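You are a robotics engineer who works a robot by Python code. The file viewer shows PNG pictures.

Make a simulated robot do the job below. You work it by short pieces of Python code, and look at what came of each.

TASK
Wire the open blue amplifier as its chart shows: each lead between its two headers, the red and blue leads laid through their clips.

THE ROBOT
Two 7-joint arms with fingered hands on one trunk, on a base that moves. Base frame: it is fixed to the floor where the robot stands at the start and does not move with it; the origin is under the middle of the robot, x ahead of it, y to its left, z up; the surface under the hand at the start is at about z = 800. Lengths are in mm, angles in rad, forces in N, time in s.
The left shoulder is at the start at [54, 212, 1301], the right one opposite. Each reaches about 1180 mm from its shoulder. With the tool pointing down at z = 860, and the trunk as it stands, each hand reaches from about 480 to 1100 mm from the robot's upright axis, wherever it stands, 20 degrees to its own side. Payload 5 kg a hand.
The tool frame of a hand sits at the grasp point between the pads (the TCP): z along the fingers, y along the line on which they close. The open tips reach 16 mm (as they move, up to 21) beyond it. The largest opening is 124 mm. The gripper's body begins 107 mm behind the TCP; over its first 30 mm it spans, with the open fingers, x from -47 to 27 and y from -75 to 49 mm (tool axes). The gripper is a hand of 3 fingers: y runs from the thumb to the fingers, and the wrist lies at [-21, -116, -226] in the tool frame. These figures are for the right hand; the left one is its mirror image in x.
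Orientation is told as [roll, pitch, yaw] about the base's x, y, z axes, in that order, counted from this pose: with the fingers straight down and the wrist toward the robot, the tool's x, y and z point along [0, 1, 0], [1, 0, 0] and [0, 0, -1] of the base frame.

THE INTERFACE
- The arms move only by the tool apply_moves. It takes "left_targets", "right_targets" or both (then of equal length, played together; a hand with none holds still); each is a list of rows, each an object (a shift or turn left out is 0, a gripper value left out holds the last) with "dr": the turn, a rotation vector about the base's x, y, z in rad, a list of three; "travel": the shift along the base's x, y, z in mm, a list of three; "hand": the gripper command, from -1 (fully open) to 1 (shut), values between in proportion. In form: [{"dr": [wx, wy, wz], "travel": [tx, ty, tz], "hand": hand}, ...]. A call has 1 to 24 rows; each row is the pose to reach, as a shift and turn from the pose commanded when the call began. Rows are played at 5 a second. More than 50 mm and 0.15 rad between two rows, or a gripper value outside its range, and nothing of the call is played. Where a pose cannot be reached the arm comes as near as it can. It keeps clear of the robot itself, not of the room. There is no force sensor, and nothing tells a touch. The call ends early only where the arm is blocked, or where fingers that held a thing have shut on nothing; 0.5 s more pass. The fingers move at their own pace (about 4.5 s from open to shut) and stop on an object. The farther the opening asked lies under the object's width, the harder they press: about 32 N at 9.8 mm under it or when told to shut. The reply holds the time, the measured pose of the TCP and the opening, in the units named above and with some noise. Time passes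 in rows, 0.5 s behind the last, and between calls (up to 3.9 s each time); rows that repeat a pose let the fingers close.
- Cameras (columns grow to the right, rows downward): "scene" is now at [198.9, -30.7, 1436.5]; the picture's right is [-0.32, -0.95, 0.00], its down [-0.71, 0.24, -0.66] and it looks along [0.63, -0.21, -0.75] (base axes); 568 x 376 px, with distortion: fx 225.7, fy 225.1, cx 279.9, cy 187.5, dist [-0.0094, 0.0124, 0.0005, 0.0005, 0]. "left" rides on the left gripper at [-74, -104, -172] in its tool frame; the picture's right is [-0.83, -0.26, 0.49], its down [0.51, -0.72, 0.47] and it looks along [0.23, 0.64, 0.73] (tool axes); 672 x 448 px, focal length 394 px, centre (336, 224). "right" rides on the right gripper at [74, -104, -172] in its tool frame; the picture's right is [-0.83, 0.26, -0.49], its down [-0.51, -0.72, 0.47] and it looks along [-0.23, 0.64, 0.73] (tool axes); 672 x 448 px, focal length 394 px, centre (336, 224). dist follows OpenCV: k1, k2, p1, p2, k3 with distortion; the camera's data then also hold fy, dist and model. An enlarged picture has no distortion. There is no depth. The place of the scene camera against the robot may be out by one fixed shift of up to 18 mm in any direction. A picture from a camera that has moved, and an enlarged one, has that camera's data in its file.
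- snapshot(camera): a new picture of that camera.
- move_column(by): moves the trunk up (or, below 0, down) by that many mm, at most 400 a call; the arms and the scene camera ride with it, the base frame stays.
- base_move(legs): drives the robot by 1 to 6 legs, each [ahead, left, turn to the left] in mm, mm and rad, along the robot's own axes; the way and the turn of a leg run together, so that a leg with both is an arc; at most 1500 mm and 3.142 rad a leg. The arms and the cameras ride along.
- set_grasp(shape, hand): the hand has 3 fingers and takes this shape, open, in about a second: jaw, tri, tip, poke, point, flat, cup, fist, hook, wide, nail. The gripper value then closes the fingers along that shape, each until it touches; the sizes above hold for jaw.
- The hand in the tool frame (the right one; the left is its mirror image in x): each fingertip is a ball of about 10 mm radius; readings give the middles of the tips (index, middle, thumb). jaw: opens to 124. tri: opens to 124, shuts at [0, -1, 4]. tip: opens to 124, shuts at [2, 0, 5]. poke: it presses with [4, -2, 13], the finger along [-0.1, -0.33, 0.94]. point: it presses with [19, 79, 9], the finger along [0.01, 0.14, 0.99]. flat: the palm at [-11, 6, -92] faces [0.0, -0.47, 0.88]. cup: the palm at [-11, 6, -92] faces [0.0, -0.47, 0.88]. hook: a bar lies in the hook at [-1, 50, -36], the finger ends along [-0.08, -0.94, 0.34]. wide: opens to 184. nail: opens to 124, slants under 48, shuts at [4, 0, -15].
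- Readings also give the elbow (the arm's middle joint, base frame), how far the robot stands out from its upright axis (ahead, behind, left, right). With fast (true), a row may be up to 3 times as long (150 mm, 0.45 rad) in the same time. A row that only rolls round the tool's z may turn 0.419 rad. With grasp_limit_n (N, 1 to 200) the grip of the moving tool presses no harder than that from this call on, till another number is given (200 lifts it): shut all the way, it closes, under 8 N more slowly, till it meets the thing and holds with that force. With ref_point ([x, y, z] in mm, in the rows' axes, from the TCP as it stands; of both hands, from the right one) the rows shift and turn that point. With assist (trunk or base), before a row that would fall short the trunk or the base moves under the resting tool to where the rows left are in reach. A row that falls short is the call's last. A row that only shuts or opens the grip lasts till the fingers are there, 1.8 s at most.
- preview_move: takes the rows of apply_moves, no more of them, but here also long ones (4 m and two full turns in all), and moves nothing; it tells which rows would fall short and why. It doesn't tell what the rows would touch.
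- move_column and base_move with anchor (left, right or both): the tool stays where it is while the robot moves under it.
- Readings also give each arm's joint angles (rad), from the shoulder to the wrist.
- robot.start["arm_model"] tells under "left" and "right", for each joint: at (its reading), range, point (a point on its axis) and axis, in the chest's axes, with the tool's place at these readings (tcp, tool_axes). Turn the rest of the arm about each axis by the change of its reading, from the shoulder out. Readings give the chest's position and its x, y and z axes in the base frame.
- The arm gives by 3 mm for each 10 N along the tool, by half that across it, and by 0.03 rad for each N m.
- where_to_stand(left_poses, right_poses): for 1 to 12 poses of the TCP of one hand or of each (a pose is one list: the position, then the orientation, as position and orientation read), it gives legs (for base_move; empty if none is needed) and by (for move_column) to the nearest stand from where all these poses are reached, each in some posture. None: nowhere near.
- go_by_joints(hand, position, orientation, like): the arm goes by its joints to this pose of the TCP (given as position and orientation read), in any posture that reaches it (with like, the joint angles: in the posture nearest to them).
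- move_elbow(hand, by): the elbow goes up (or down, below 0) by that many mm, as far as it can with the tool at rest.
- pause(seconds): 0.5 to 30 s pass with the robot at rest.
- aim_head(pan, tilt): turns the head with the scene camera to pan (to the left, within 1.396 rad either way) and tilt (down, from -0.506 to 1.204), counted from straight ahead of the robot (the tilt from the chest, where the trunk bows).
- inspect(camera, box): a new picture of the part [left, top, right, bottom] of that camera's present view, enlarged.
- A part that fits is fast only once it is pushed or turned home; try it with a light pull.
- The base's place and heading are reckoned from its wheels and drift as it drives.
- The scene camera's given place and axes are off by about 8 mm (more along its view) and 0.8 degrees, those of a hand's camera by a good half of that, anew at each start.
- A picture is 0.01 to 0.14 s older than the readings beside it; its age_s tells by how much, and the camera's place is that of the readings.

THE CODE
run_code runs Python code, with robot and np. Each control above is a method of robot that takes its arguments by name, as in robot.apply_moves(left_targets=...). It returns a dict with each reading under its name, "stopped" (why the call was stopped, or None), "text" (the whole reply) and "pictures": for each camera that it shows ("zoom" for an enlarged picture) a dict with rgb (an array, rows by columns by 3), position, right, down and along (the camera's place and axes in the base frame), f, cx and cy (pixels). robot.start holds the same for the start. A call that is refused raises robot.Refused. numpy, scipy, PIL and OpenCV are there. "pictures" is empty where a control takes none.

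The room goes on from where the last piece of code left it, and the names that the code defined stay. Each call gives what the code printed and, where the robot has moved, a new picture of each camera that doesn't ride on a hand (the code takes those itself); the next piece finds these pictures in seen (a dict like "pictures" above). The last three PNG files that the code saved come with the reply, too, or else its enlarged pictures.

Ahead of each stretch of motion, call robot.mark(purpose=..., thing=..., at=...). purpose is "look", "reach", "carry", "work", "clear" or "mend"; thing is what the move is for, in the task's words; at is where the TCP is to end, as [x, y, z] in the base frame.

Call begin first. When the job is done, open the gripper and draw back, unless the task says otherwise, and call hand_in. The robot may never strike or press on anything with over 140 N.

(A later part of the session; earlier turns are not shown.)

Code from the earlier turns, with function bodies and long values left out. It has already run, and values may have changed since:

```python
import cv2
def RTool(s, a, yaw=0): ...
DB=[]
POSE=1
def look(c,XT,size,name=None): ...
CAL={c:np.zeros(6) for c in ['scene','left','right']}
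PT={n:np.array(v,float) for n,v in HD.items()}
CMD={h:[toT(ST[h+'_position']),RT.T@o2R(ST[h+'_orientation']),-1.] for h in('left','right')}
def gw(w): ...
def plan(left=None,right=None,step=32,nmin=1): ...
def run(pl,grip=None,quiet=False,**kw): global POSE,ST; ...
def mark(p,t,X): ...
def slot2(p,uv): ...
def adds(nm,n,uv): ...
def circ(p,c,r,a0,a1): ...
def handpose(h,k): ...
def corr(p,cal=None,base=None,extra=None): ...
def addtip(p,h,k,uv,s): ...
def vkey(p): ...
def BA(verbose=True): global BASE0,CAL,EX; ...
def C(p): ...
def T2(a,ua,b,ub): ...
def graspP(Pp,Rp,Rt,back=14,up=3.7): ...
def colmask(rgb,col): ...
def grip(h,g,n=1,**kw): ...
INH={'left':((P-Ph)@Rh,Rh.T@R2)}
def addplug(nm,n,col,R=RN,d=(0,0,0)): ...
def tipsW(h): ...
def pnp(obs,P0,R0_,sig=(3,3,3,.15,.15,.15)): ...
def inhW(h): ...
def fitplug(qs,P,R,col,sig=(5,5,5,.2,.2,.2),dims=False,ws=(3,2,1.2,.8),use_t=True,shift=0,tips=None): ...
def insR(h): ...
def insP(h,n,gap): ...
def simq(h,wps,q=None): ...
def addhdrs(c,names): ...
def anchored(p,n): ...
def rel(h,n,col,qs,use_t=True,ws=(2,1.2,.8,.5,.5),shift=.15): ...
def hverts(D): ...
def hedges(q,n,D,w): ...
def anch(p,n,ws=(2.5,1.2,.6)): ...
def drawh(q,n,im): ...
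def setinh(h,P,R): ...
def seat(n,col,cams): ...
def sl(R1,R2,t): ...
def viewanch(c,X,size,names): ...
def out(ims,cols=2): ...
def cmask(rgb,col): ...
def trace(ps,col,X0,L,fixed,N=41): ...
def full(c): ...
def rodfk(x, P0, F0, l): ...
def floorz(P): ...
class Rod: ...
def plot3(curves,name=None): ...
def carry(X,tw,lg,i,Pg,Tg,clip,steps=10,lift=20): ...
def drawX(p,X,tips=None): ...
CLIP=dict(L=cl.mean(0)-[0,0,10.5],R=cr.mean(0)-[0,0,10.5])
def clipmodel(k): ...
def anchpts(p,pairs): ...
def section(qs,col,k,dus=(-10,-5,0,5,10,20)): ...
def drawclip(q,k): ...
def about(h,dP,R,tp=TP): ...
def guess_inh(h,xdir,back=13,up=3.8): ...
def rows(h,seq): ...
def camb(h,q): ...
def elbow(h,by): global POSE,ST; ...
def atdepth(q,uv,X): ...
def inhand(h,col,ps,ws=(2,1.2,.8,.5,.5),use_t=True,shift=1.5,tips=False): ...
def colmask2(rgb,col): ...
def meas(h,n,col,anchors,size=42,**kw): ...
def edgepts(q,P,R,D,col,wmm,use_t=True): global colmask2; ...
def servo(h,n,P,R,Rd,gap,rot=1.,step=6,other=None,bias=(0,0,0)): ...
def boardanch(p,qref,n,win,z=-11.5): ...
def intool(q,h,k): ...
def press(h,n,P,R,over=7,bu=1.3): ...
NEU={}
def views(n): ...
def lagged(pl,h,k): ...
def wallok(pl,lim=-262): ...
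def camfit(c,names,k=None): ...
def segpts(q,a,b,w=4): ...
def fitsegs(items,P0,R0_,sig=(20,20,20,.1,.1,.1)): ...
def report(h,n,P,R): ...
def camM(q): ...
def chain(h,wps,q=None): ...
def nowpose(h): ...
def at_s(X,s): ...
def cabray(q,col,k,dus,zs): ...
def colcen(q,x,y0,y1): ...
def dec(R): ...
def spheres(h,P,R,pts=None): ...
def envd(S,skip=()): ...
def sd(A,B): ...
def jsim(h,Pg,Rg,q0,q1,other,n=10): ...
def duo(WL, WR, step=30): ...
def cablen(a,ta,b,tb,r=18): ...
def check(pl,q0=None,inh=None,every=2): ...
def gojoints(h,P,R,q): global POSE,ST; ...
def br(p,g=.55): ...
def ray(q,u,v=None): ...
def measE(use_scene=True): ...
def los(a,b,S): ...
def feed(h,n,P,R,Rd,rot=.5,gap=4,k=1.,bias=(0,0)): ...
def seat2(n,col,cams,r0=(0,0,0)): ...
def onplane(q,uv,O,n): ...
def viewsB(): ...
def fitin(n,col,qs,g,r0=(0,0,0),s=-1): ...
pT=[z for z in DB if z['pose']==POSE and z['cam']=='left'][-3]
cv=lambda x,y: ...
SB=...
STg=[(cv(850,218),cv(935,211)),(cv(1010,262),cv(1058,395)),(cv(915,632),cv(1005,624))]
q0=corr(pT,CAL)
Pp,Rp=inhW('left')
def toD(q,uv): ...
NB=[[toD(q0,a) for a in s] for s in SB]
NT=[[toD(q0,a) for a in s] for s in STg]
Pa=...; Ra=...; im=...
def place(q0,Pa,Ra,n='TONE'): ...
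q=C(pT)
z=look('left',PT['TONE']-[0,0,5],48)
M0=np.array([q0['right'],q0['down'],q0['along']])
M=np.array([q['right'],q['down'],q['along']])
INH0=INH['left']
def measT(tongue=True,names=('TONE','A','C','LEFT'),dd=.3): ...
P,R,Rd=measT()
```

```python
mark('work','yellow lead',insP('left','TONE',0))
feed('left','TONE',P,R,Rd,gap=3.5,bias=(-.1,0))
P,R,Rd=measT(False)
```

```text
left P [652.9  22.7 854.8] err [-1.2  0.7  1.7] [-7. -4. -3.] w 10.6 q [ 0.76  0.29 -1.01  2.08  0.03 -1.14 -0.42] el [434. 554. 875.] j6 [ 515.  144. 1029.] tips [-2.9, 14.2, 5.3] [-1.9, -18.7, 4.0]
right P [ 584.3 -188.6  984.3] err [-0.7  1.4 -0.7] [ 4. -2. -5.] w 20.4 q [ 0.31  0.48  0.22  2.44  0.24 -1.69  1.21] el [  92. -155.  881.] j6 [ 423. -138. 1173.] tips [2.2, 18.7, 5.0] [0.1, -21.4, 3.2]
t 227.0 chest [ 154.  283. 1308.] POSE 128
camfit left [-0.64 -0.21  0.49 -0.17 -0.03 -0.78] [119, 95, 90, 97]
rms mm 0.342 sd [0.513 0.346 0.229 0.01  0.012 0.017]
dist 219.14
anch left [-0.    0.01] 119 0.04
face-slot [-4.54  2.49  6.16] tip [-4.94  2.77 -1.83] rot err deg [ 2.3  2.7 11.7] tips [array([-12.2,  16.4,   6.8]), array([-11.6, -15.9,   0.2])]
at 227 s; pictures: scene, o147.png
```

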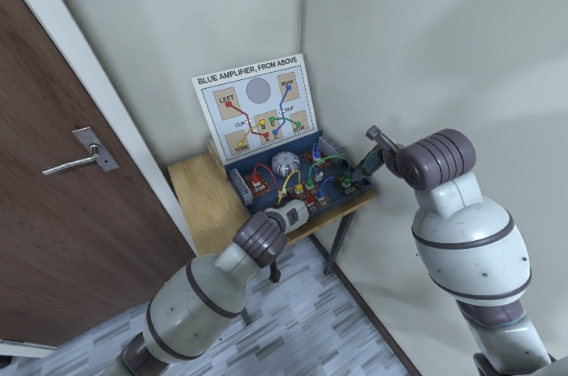

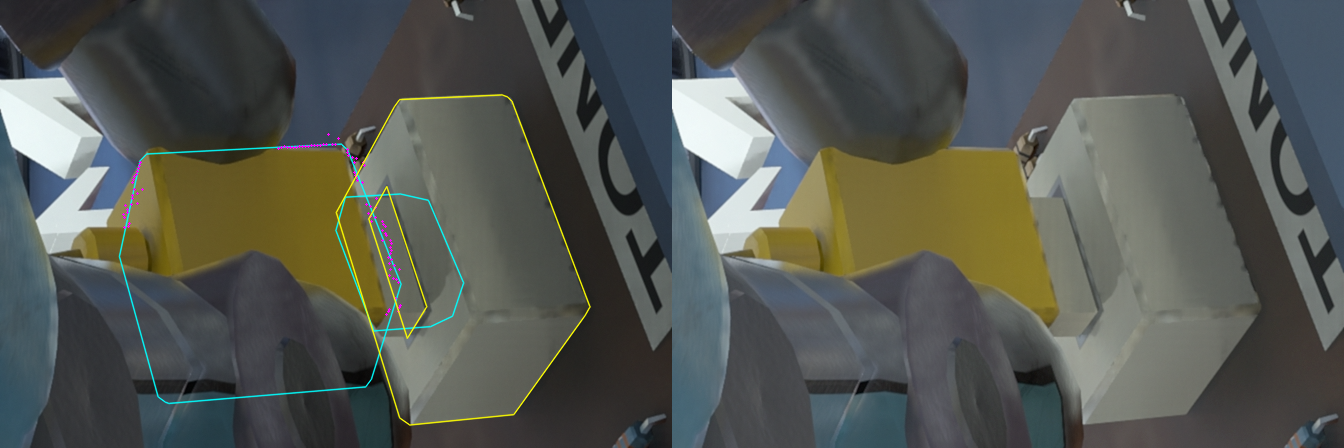

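```python
run(plan(left=[(NEU['left']+[1.2,-0.2,-1],None),(NEU['left']+[3.2,0,-7.5],None)],step=3))
out(seat2('TONE','yellow',['left']))
```

```text
left P [654.3  21.  845.8] err [-2.9 -0.9  3.7] [-4. -5. -0.] w 10.4 q [ 0.75  0.29 -1.02  2.06  0.02 -1.13 -0.42] el [428. 553. 874.] j6 [ 514.  143. 1022.] tips [-2.9, 14.2, 5.3] [-1.3, -18.0, 4.1]
right P [ 584.  -188.6  984. ] err [-1.   1.4 -1. ] [ 4. -5. -5.] w 20.4 q [ 0.31  0.48  0.22  2.44  0.24 -1.69  1.21] el [  92. -155.  881.] j6 [ 422. -136. 1173.] tips [2.2, 18.7, 5.0] [0.1, -21.4, 3.2]
t 228.3 chest [ 153.  284. 1308.] POSE 129
anch left [ 1.5  -0.45] 85 0.06
fit n [48, 0] rms 0.76 P [662.33  23.16 830.32] [-0.  -0.1] 
SEAT TONE [ 0.01  0.01 -0.55] [2.6 2.  0.2]
at 228 s; pictures: scene, o148.png
```

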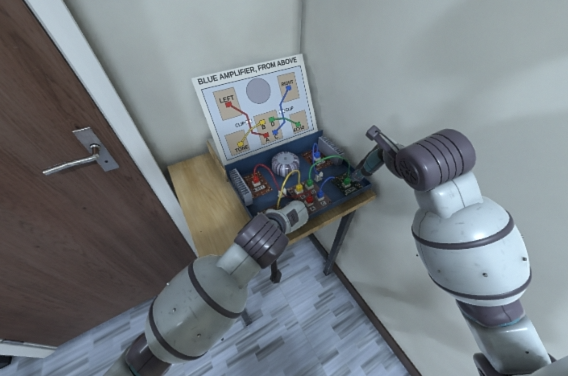

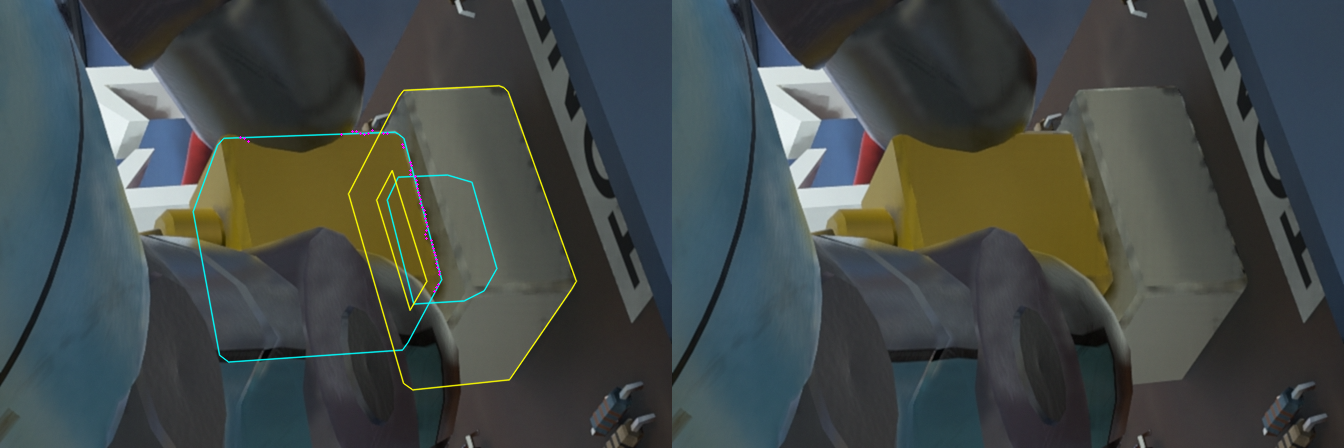

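```python
Pc_,Rc_=CMD['left'][:2];NEU['left']=np.array([654.6,22.4,847.0])
run({'left':[(Pc_+[0,1.4,-1.6],Rc_)]*2+[(NEU['left']+[1,.4,-3],Rc_),(NEU['left']+[0,0,1],Rc_)]})
out(seat2('TONE','yellow',['left']))
```

```text
left P [654.9  21.2 848.8] err [ 0.3 -1.2  0.8] [ 0. -4.  3.] w 9.5 q [ 0.75  0.29 -1.01  2.07  0.02 -1.14 -0.42] el [430. 551. 876.] j6 [ 517.  144. 1023.] tips [-3.2, 12.8, 5.0] [-1.5, -17.9, 3.7]
right P [ 586.3 -189.2  983.4] err [ 1.3  0.8 -1.6] [ 5. -1. -3.] w 20.4 q [ 0.31  0.48  0.22  2.44  0.24 -1.69  1.21] el [  94. -153.  878.] j6 [ 425. -136. 1172.] tips [2.2, 18.7, 5.0] [0.1, -21.4, 3.2]
t 229.5 chest [ 155.  285. 1307.] POSE 130
anch left [-0.23  0.24] 86 0.04
fit n [50, 0] rms 0.59 P [662.33  23.16 830.11] [-0. -0.] 
SEAT TONE [ 0.01  0.01 -0.75] [0.4 2.1 0. ]
at 229 s; pictures: scene, o149.png
```

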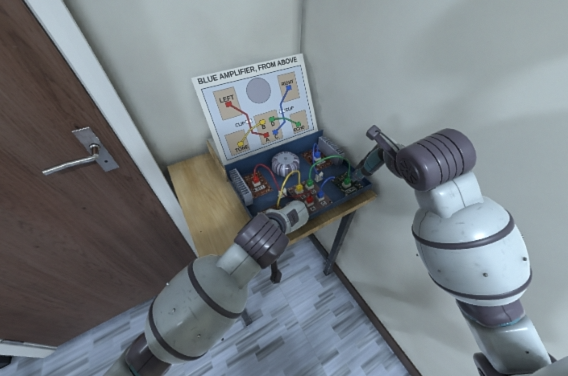

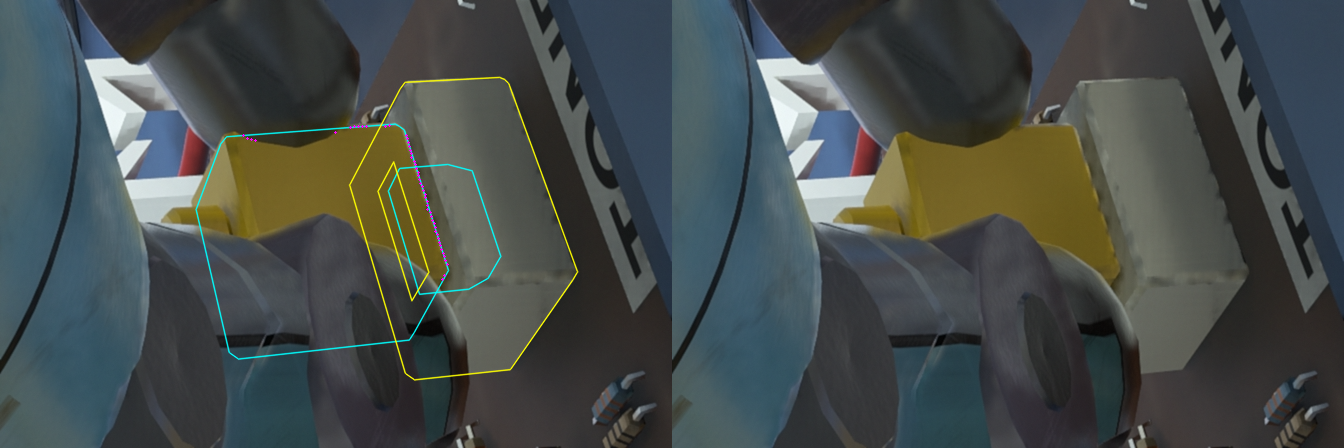

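```python
mark('clear','yellow lead',(560,120,960))
run(plan(left=[(NEU['left']+[0,0,-.5],None)],nmin=4),grip={'left':gw(26)})
A=[]
for n,c,cams in(('TONE','yellow',['left']),('LEFT','red',['left','scene']),('B','yellow',['right','scene']),('RIGHT','blue',['right','scene'])):
    try:r_=seat2(n,c,cams);A+=r_[len(cams):]
    except Exception as e:print(n,e)
out(A+[look('left',PT['LEFT']+[0,0,3],28)])
```

```text
left P [655.5  24.1 846.4] err [ 0.9  1.7 -0.1] [ 3. -2.  5.] w 24.8 q [ 0.75  0.29 -1.02  2.06  0.02 -1.14 -0.42] el [427. 557. 875.] j6 [ 516.  144. 1021.] tips [-2.3, 22.6, 5.0] [-0.4, -25.9, 4.3]
right P [ 585.9 -189.2  983.6] err [ 0.9  0.8 -1.4] [ 3. -2. -3.] w 20.4 q [ 0.31  0.48  0.22  2.44  0.24 -1.69  1.21] el [  90. -154.  882.] j6 [ 424. -136. 1173.] tips [2.2, 18.7, 5.0] [0.1, -21.4, 3.2]
t 231.6 chest [ 155.  285. 1308.] POSE 131
anch left [-0.04  1.5 ] 86 0.04
fit n [77, 0] rms 0.5 P [662.33  23.17 830.6 ] [-0.  -0.1] 
SEAT TONE [ 0.01  0.02 -0.27] [ 0.6 -1.5  0.5]
anch left [-0.33  1.69] 70 0.01
anch scene [0.  0.2] 110 0.02
fit n [100, 0, 69, 0] rms 0.75 P [832.42  16.16 831.13] [-0.4  0.2  0.1  0.6] 
SEAT LEFT [ 0.06 -0.06  0.21] [-0.2 -3.4 -1.7]
anch right [0.49 1.04] 123 0.03
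anch scene [-0.05  0.17] 106 0.04
fit n [146, 0, 146, 0] rms 0.51 P [721.05 -95.62 830.75] [ 0.1 -0.1 -0.   0. ] 
SEAT B [ 0.    0.02 -0.2 ] [-0.9 -0.9 -0.1]
anch right [0.05 1.32] 111 0.03
anch scene [-0.01  0.14] 85 0.01
fit n [161, 0, 161, 0] rms 0.55 P [ 829.12 -253.77  830.68] [ 0.1 -0.1  0.1  0.1] 
SEAT RIGHT [ 0.03  0.04 -0.3 ] [-1.1  1.   1.5]
at 232 s; pictures: scene, o150.png
```

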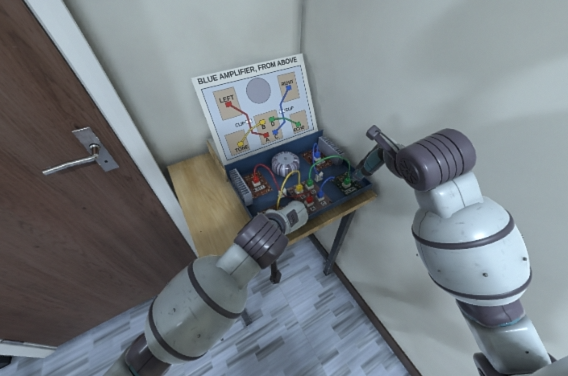

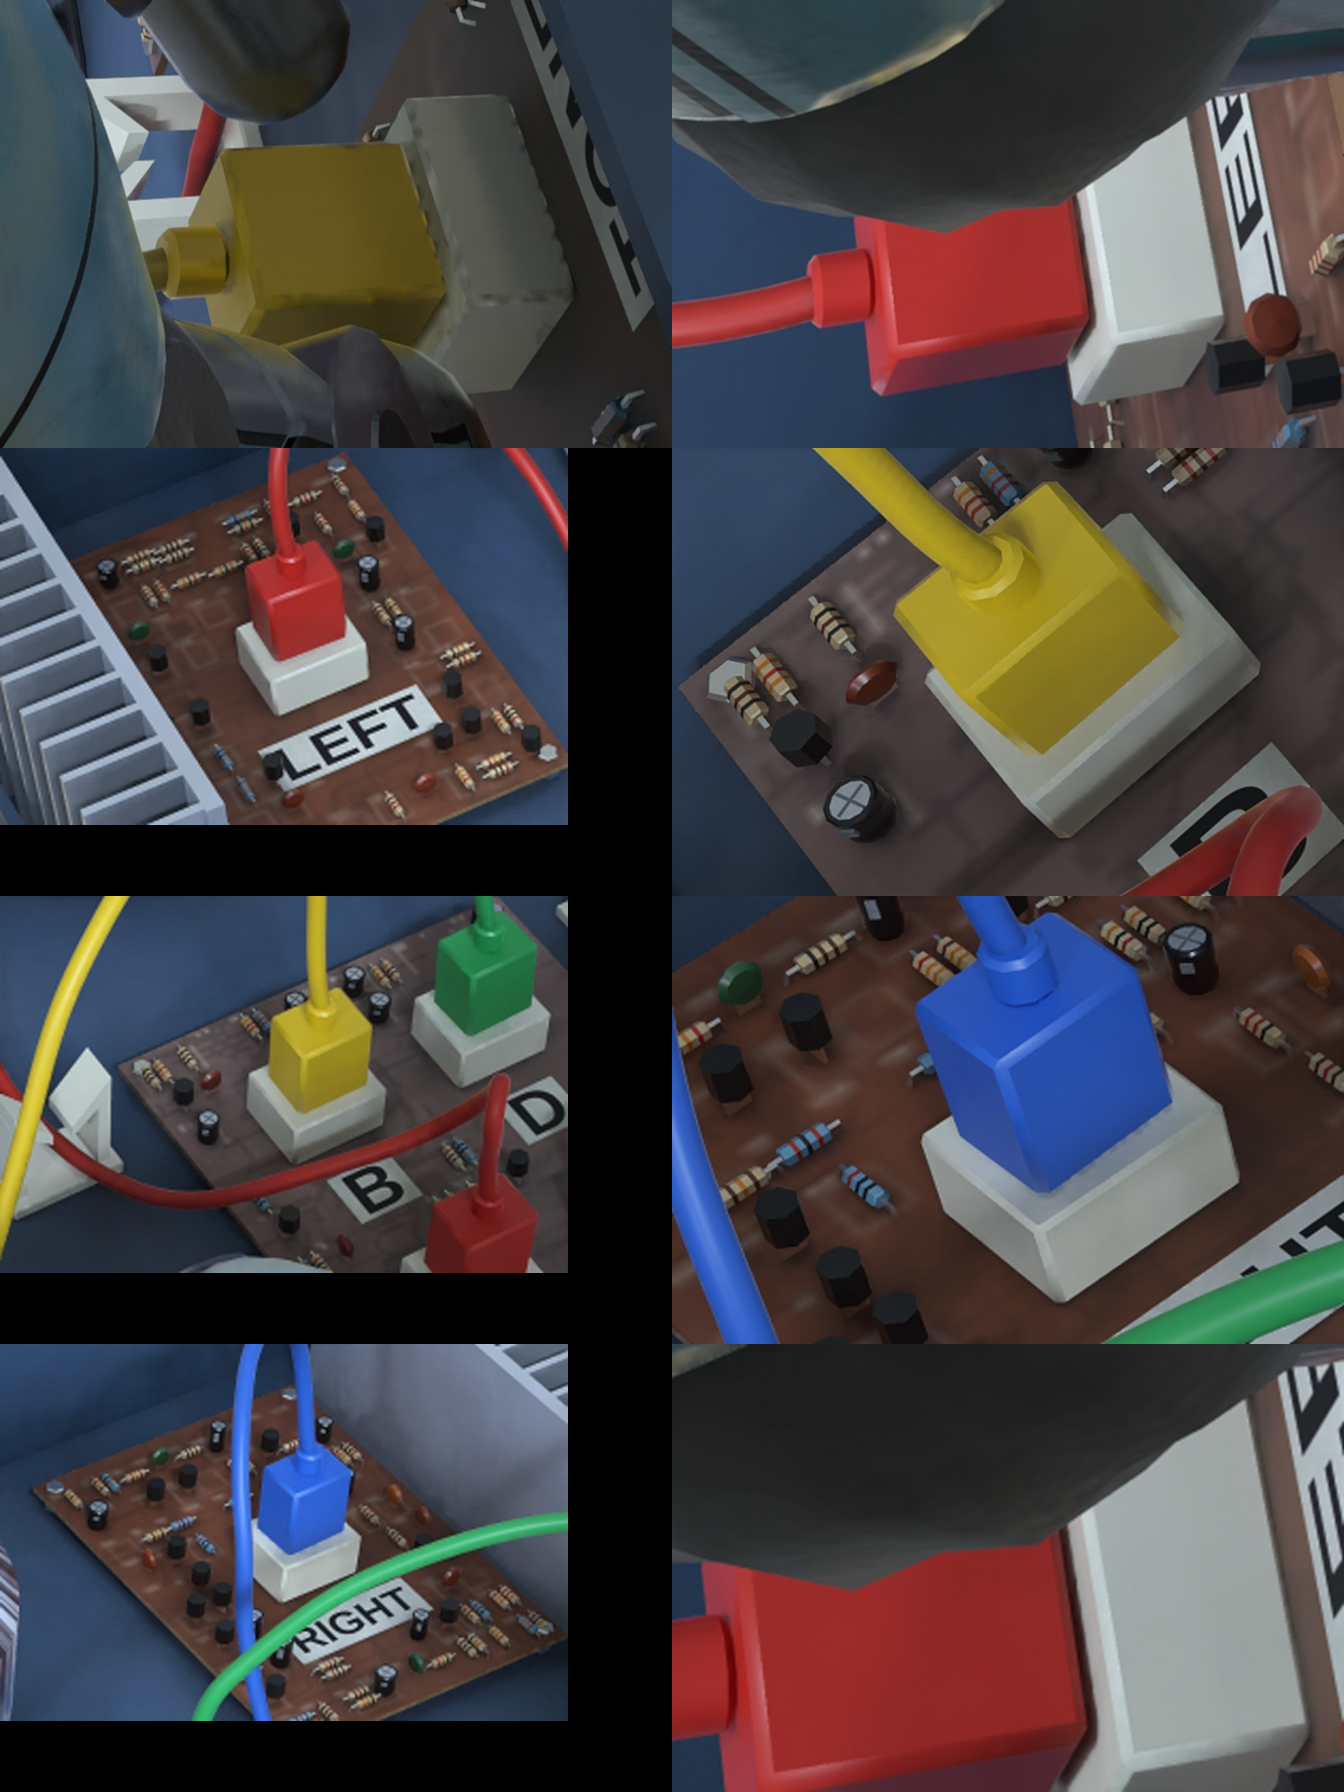

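```python
Pr,Rr=CMD['right'][:2];Pl,Rl=CMD['left'][:2]
WL=[(Pl,Rl),(Pl+[-11,0,14],Rl),(Pl+[-55,5,62],Rl),((540,110,955),RTool(-1,32,0))]
WR=[(Pr,Rr),(Pr+[-3,1,0],Rr),(Pr+[-15,4,0],Rr),((550,-180,985),Rr)]
pl=duo(WL,WR,22);check(pl)
mark('clear','yellow lead',WL[-1][0])
if wallok(pl):run(pl,grip={'left':(-1.0,3),'right':-1.0},grasp_limit_n=200)
out([look('scene',np.array([750,-115,850]),330),look('scene',np.array([985,-120,985]),330),full('left'),full('right')])
```

```text
0   l[648  22 855] m0.43 el[429 550 874] env(8, 0) r[ 583 -189  985] m0.07 el[  90 -154  880] env(80, 5) gap 138 cable 299
2   l[616  25 892] m0.33 el[426 540 872] env(46, 0) r[ 575 -187  985] m0.05 el[  82 -152  880] env(82, 5) gap 124 cable 278
4   l[583  36 923] m0.24 el[425 530 870] env(81, 0) r[ 565 -185  985] m0.03 el[  72 -149  880] env(85, 5) gap 122 cable 273
6   l[555  76 946] m0.12 el[423 543 870] env(113, 0) r[ 556 -182  985] m0.01 el[  63 -146  879] env(88, 5) gap 149 cable 303
7 FAIL  l[545  98 952] m0.07 el[420 556 871] env(125, 0) r[ 552 -181  985] m0.00 el[  64 -138  875] env(89, 5) gap 157 cable 322
8 FAIL  l[540 110 955] m0.04 el[419 563 871] env(130, 0) r[ 550 -180  985] m0.00 el[  74 -117  864] env(90, 5) gap 163 cable 333
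min v elbow, wrist [-154. -163.]
left P [539.2 109.3 954.8] err [-0.8 -0.7 -0.2] [-2. -5.  2.] w 114.7 q [ 0.72  0.3  -0.92  2.47  0.22 -1.6  -0.38] el [416. 564. 872.] j6 [ 438.  227. 1156.] tips [0.2, 67.7, 3.7] [-0.3, -71.5, 1.9]
right P [ 553.5 -181.2  984.6] err [ 3.5 -1.2 -0.4] [ 5. -1. -3.] w 119.4 q [ 0.24  0.47  0.27  2.51  0.26 -1.69  1.2 ] el [  61. -143.  879.] j6 [ 392. -128. 1173.] tips [0.0, 68.1, 3.8] [0.1, -73.0, 2.4]
t 233.9 chest [ 155.  285. 1308.] POSE 132
at 234 s; pictures: scene, o151.png
```

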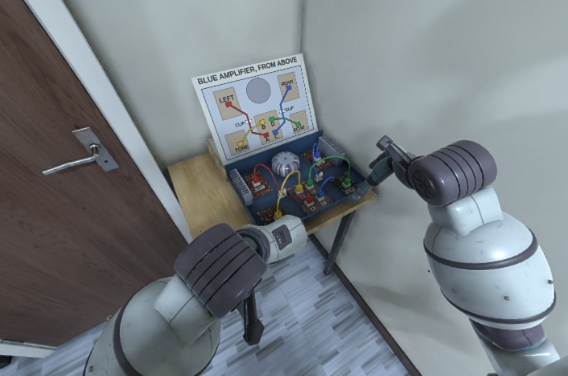

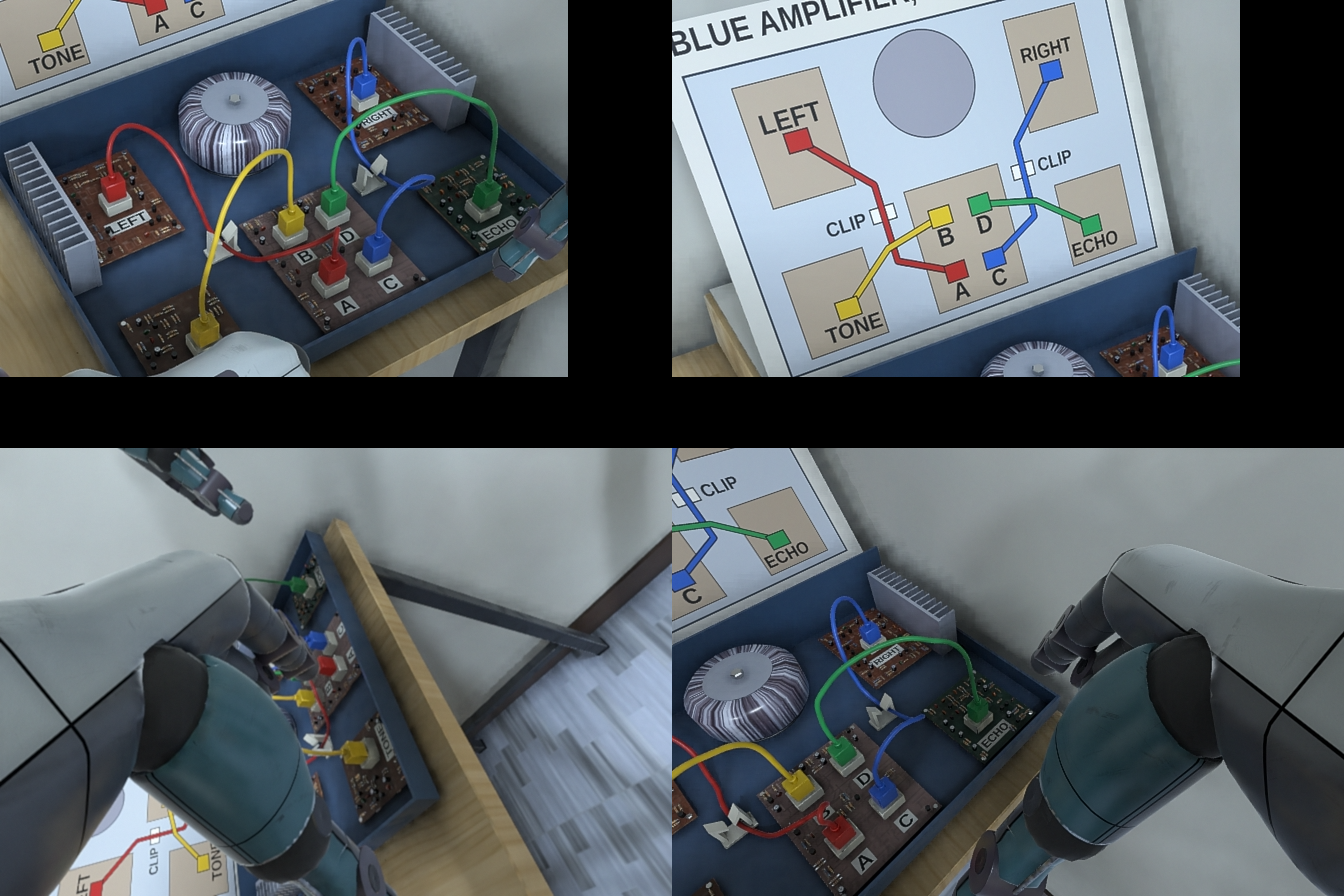

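```python
A=[]
for n,c,cams in(('TONE','yellow',['left']),('B','yellow',['right','left']),('A','red',['left','scene']),('C','blue',['right','scene']),('D','green',['right','scene']),('ECHO','green',['right','scene']),('LEFT','red',['scene']),('RIGHT','blue',['right','scene'])):
    try:r_=seat2(n,c,cams);A.append(r_[len(cams)])
    except Exception as e:print(n,e)
out([cv2.resize(a['rgb'],(448,299)) for a in A],3)
cl=[look('right',CLIP['L']-[0,0,5],55),look('left',CLIP['L']-[0,0,5],55),look('right',CLIP['R']-[0,0,5],55),look('scene',CLIP['R']-[0,0,5],55)]
section([C(cl[0]),C(cl[1]),C(look('scene',CLIP['L']-[0,0,5],55))],'red','L',(-15,-10,10,15))
out(cl)
```

```text
anch left [-0.38 -0.11] 105 0.03
fit n [148, 0] rms 0.36 P [662.32  23.15 830.56] [-0.  0.] 
SEAT TONE [-0.  -0.  -0.3] [ 0.4 -0.8 -0.2]
anch right [-0.22  2.1 ] 124 0.03
anch left [-0.56 -0.26] 86 0.04
fit n [147, 0, 161, 0] rms 0.4 P [721.03 -95.63 830.94] [-0.  -0.1 -0.   0. ] 
SEAT B [-0.02  0.01  0.  ] [-1.2 -0.9 -0.1]
anch left [-0.4  -0.27] 101 0.04
anch scene [-0.04  0.18] 105 0.02
fit n [135, 0, 139, 0] rms 0.54 P [660.97 -94.97 830.86] [ 0.   0.1 -0.1 -0. ] 
SEAT A [-0.02 -0.05 -0.19] [ 0.6 -2.4  1.6]
anch right [-0.23  2.02] 110 0.02
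anch scene [-0.03  0.14] 105 0.01
fit n [155, 0, 157, 0] rms 0.41 P [ 660.45 -139.02  830.91] [-0.2  0.1 -0.1  0. ] 
SEAT C [-0.01 -0.08 -0.07] [1.5 0.9 0.9]
anch right [-0.27  2.08] 120 0.02
anch scene [-0.04  0.13] 105 0.01
fit n [160, 0, 160, 0] rms 0.4 P [ 720.53 -139.65  830.91] [-0.  0.  0.  0.] 
SEAT D [ 0.01 -0.01 -0.01] [-0.9  1.6  1.5]
anch right [-0.27  2.06] 107 0.02
anch scene [0.05 0.11] 109 0.06
fit n [150, 0, 136, 0] rms 0.51 P [ 659.17 -256.85  830.74] [0.1 0.  0.1 0.1] 
SEAT ECHO [ 0.04  0.02 -0.32] [1.  1.6 1.9]
anch scene [0.03 0.21] 109 0.04
fit n [83, 0] rms 0.47 P [832.34  16.18 831.34] [-0.2  0. ] 
SEAT LEFT [-0.01 -0.04  0.42] [ 0.3  2.5 -2.3]
anch right [-0.41  2.18] 82 0.02
anch scene [-0.    0.14] 84 0.01
fit n [164, 0, 160, 0] rms 0.49 P [ 829.11 -253.76  830.67] [ 0.1 -0.1  0.1  0.1] 
SEAT RIGHT [ 0.03  0.04 -0.31] [-0.8  1.4  1.5]
-15 v -7.0 z -11.8 [1.9 1.5 1.5]
-10 v -5.2 z -12.2 [1.8 1.6 1.3]
10 v 12.0 z 27.8 [2.2 0.  1.1]
15 v 11.4 z 27.0 [2.2 0.  1.6]
at 242 s; pictures: o152.png, o153.png
```

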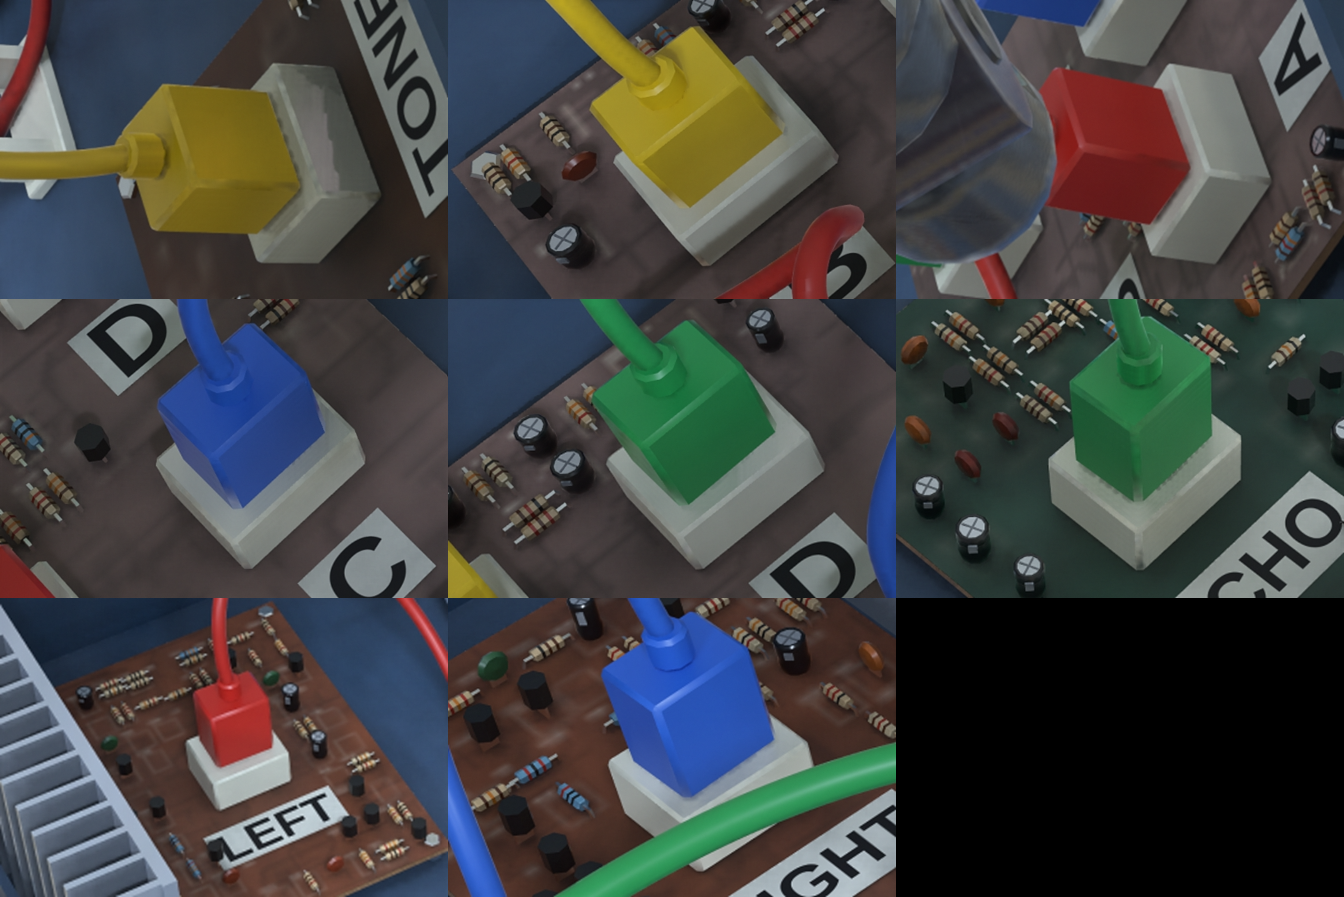

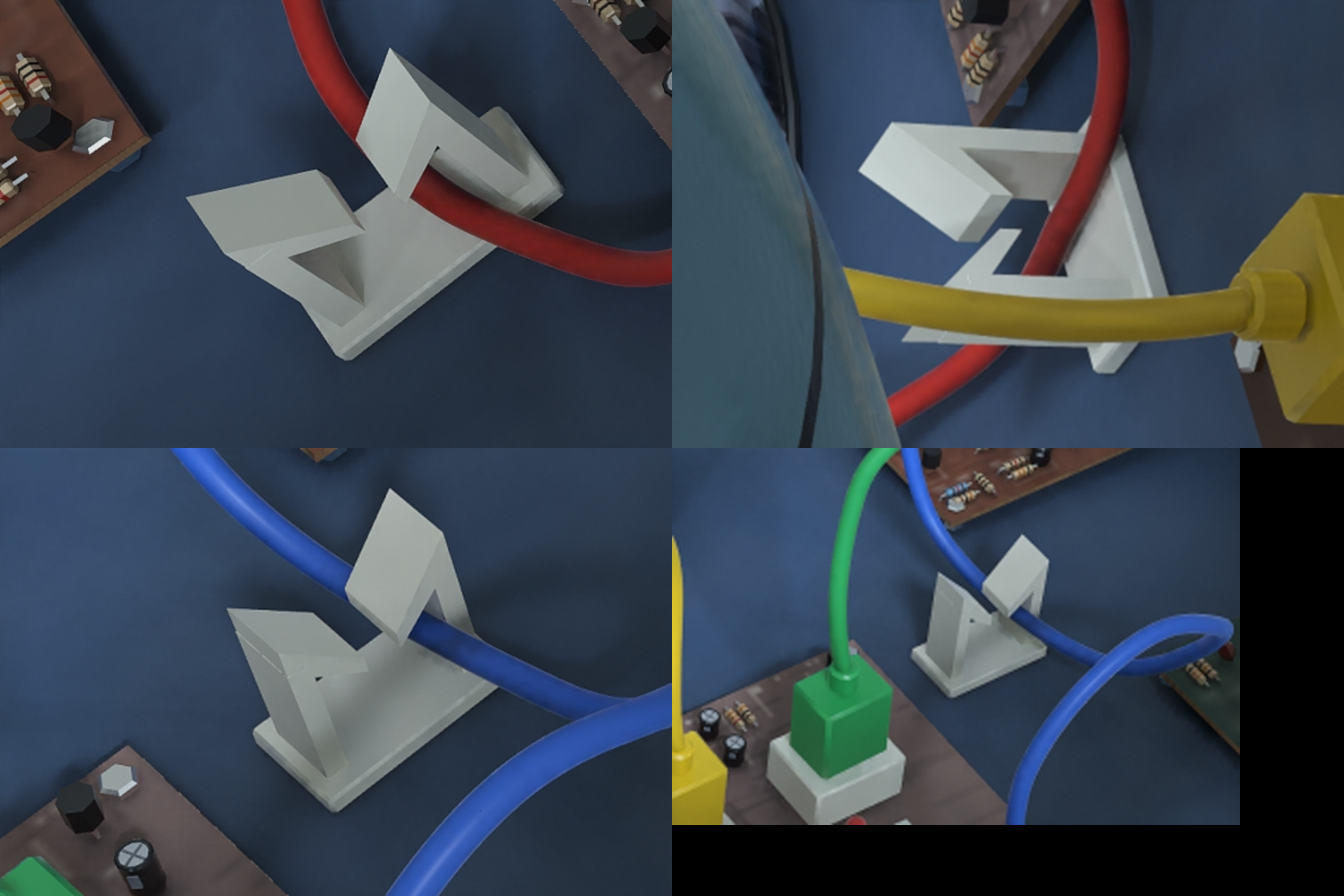

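Request:
hand_in()

```text
Handed in.
```

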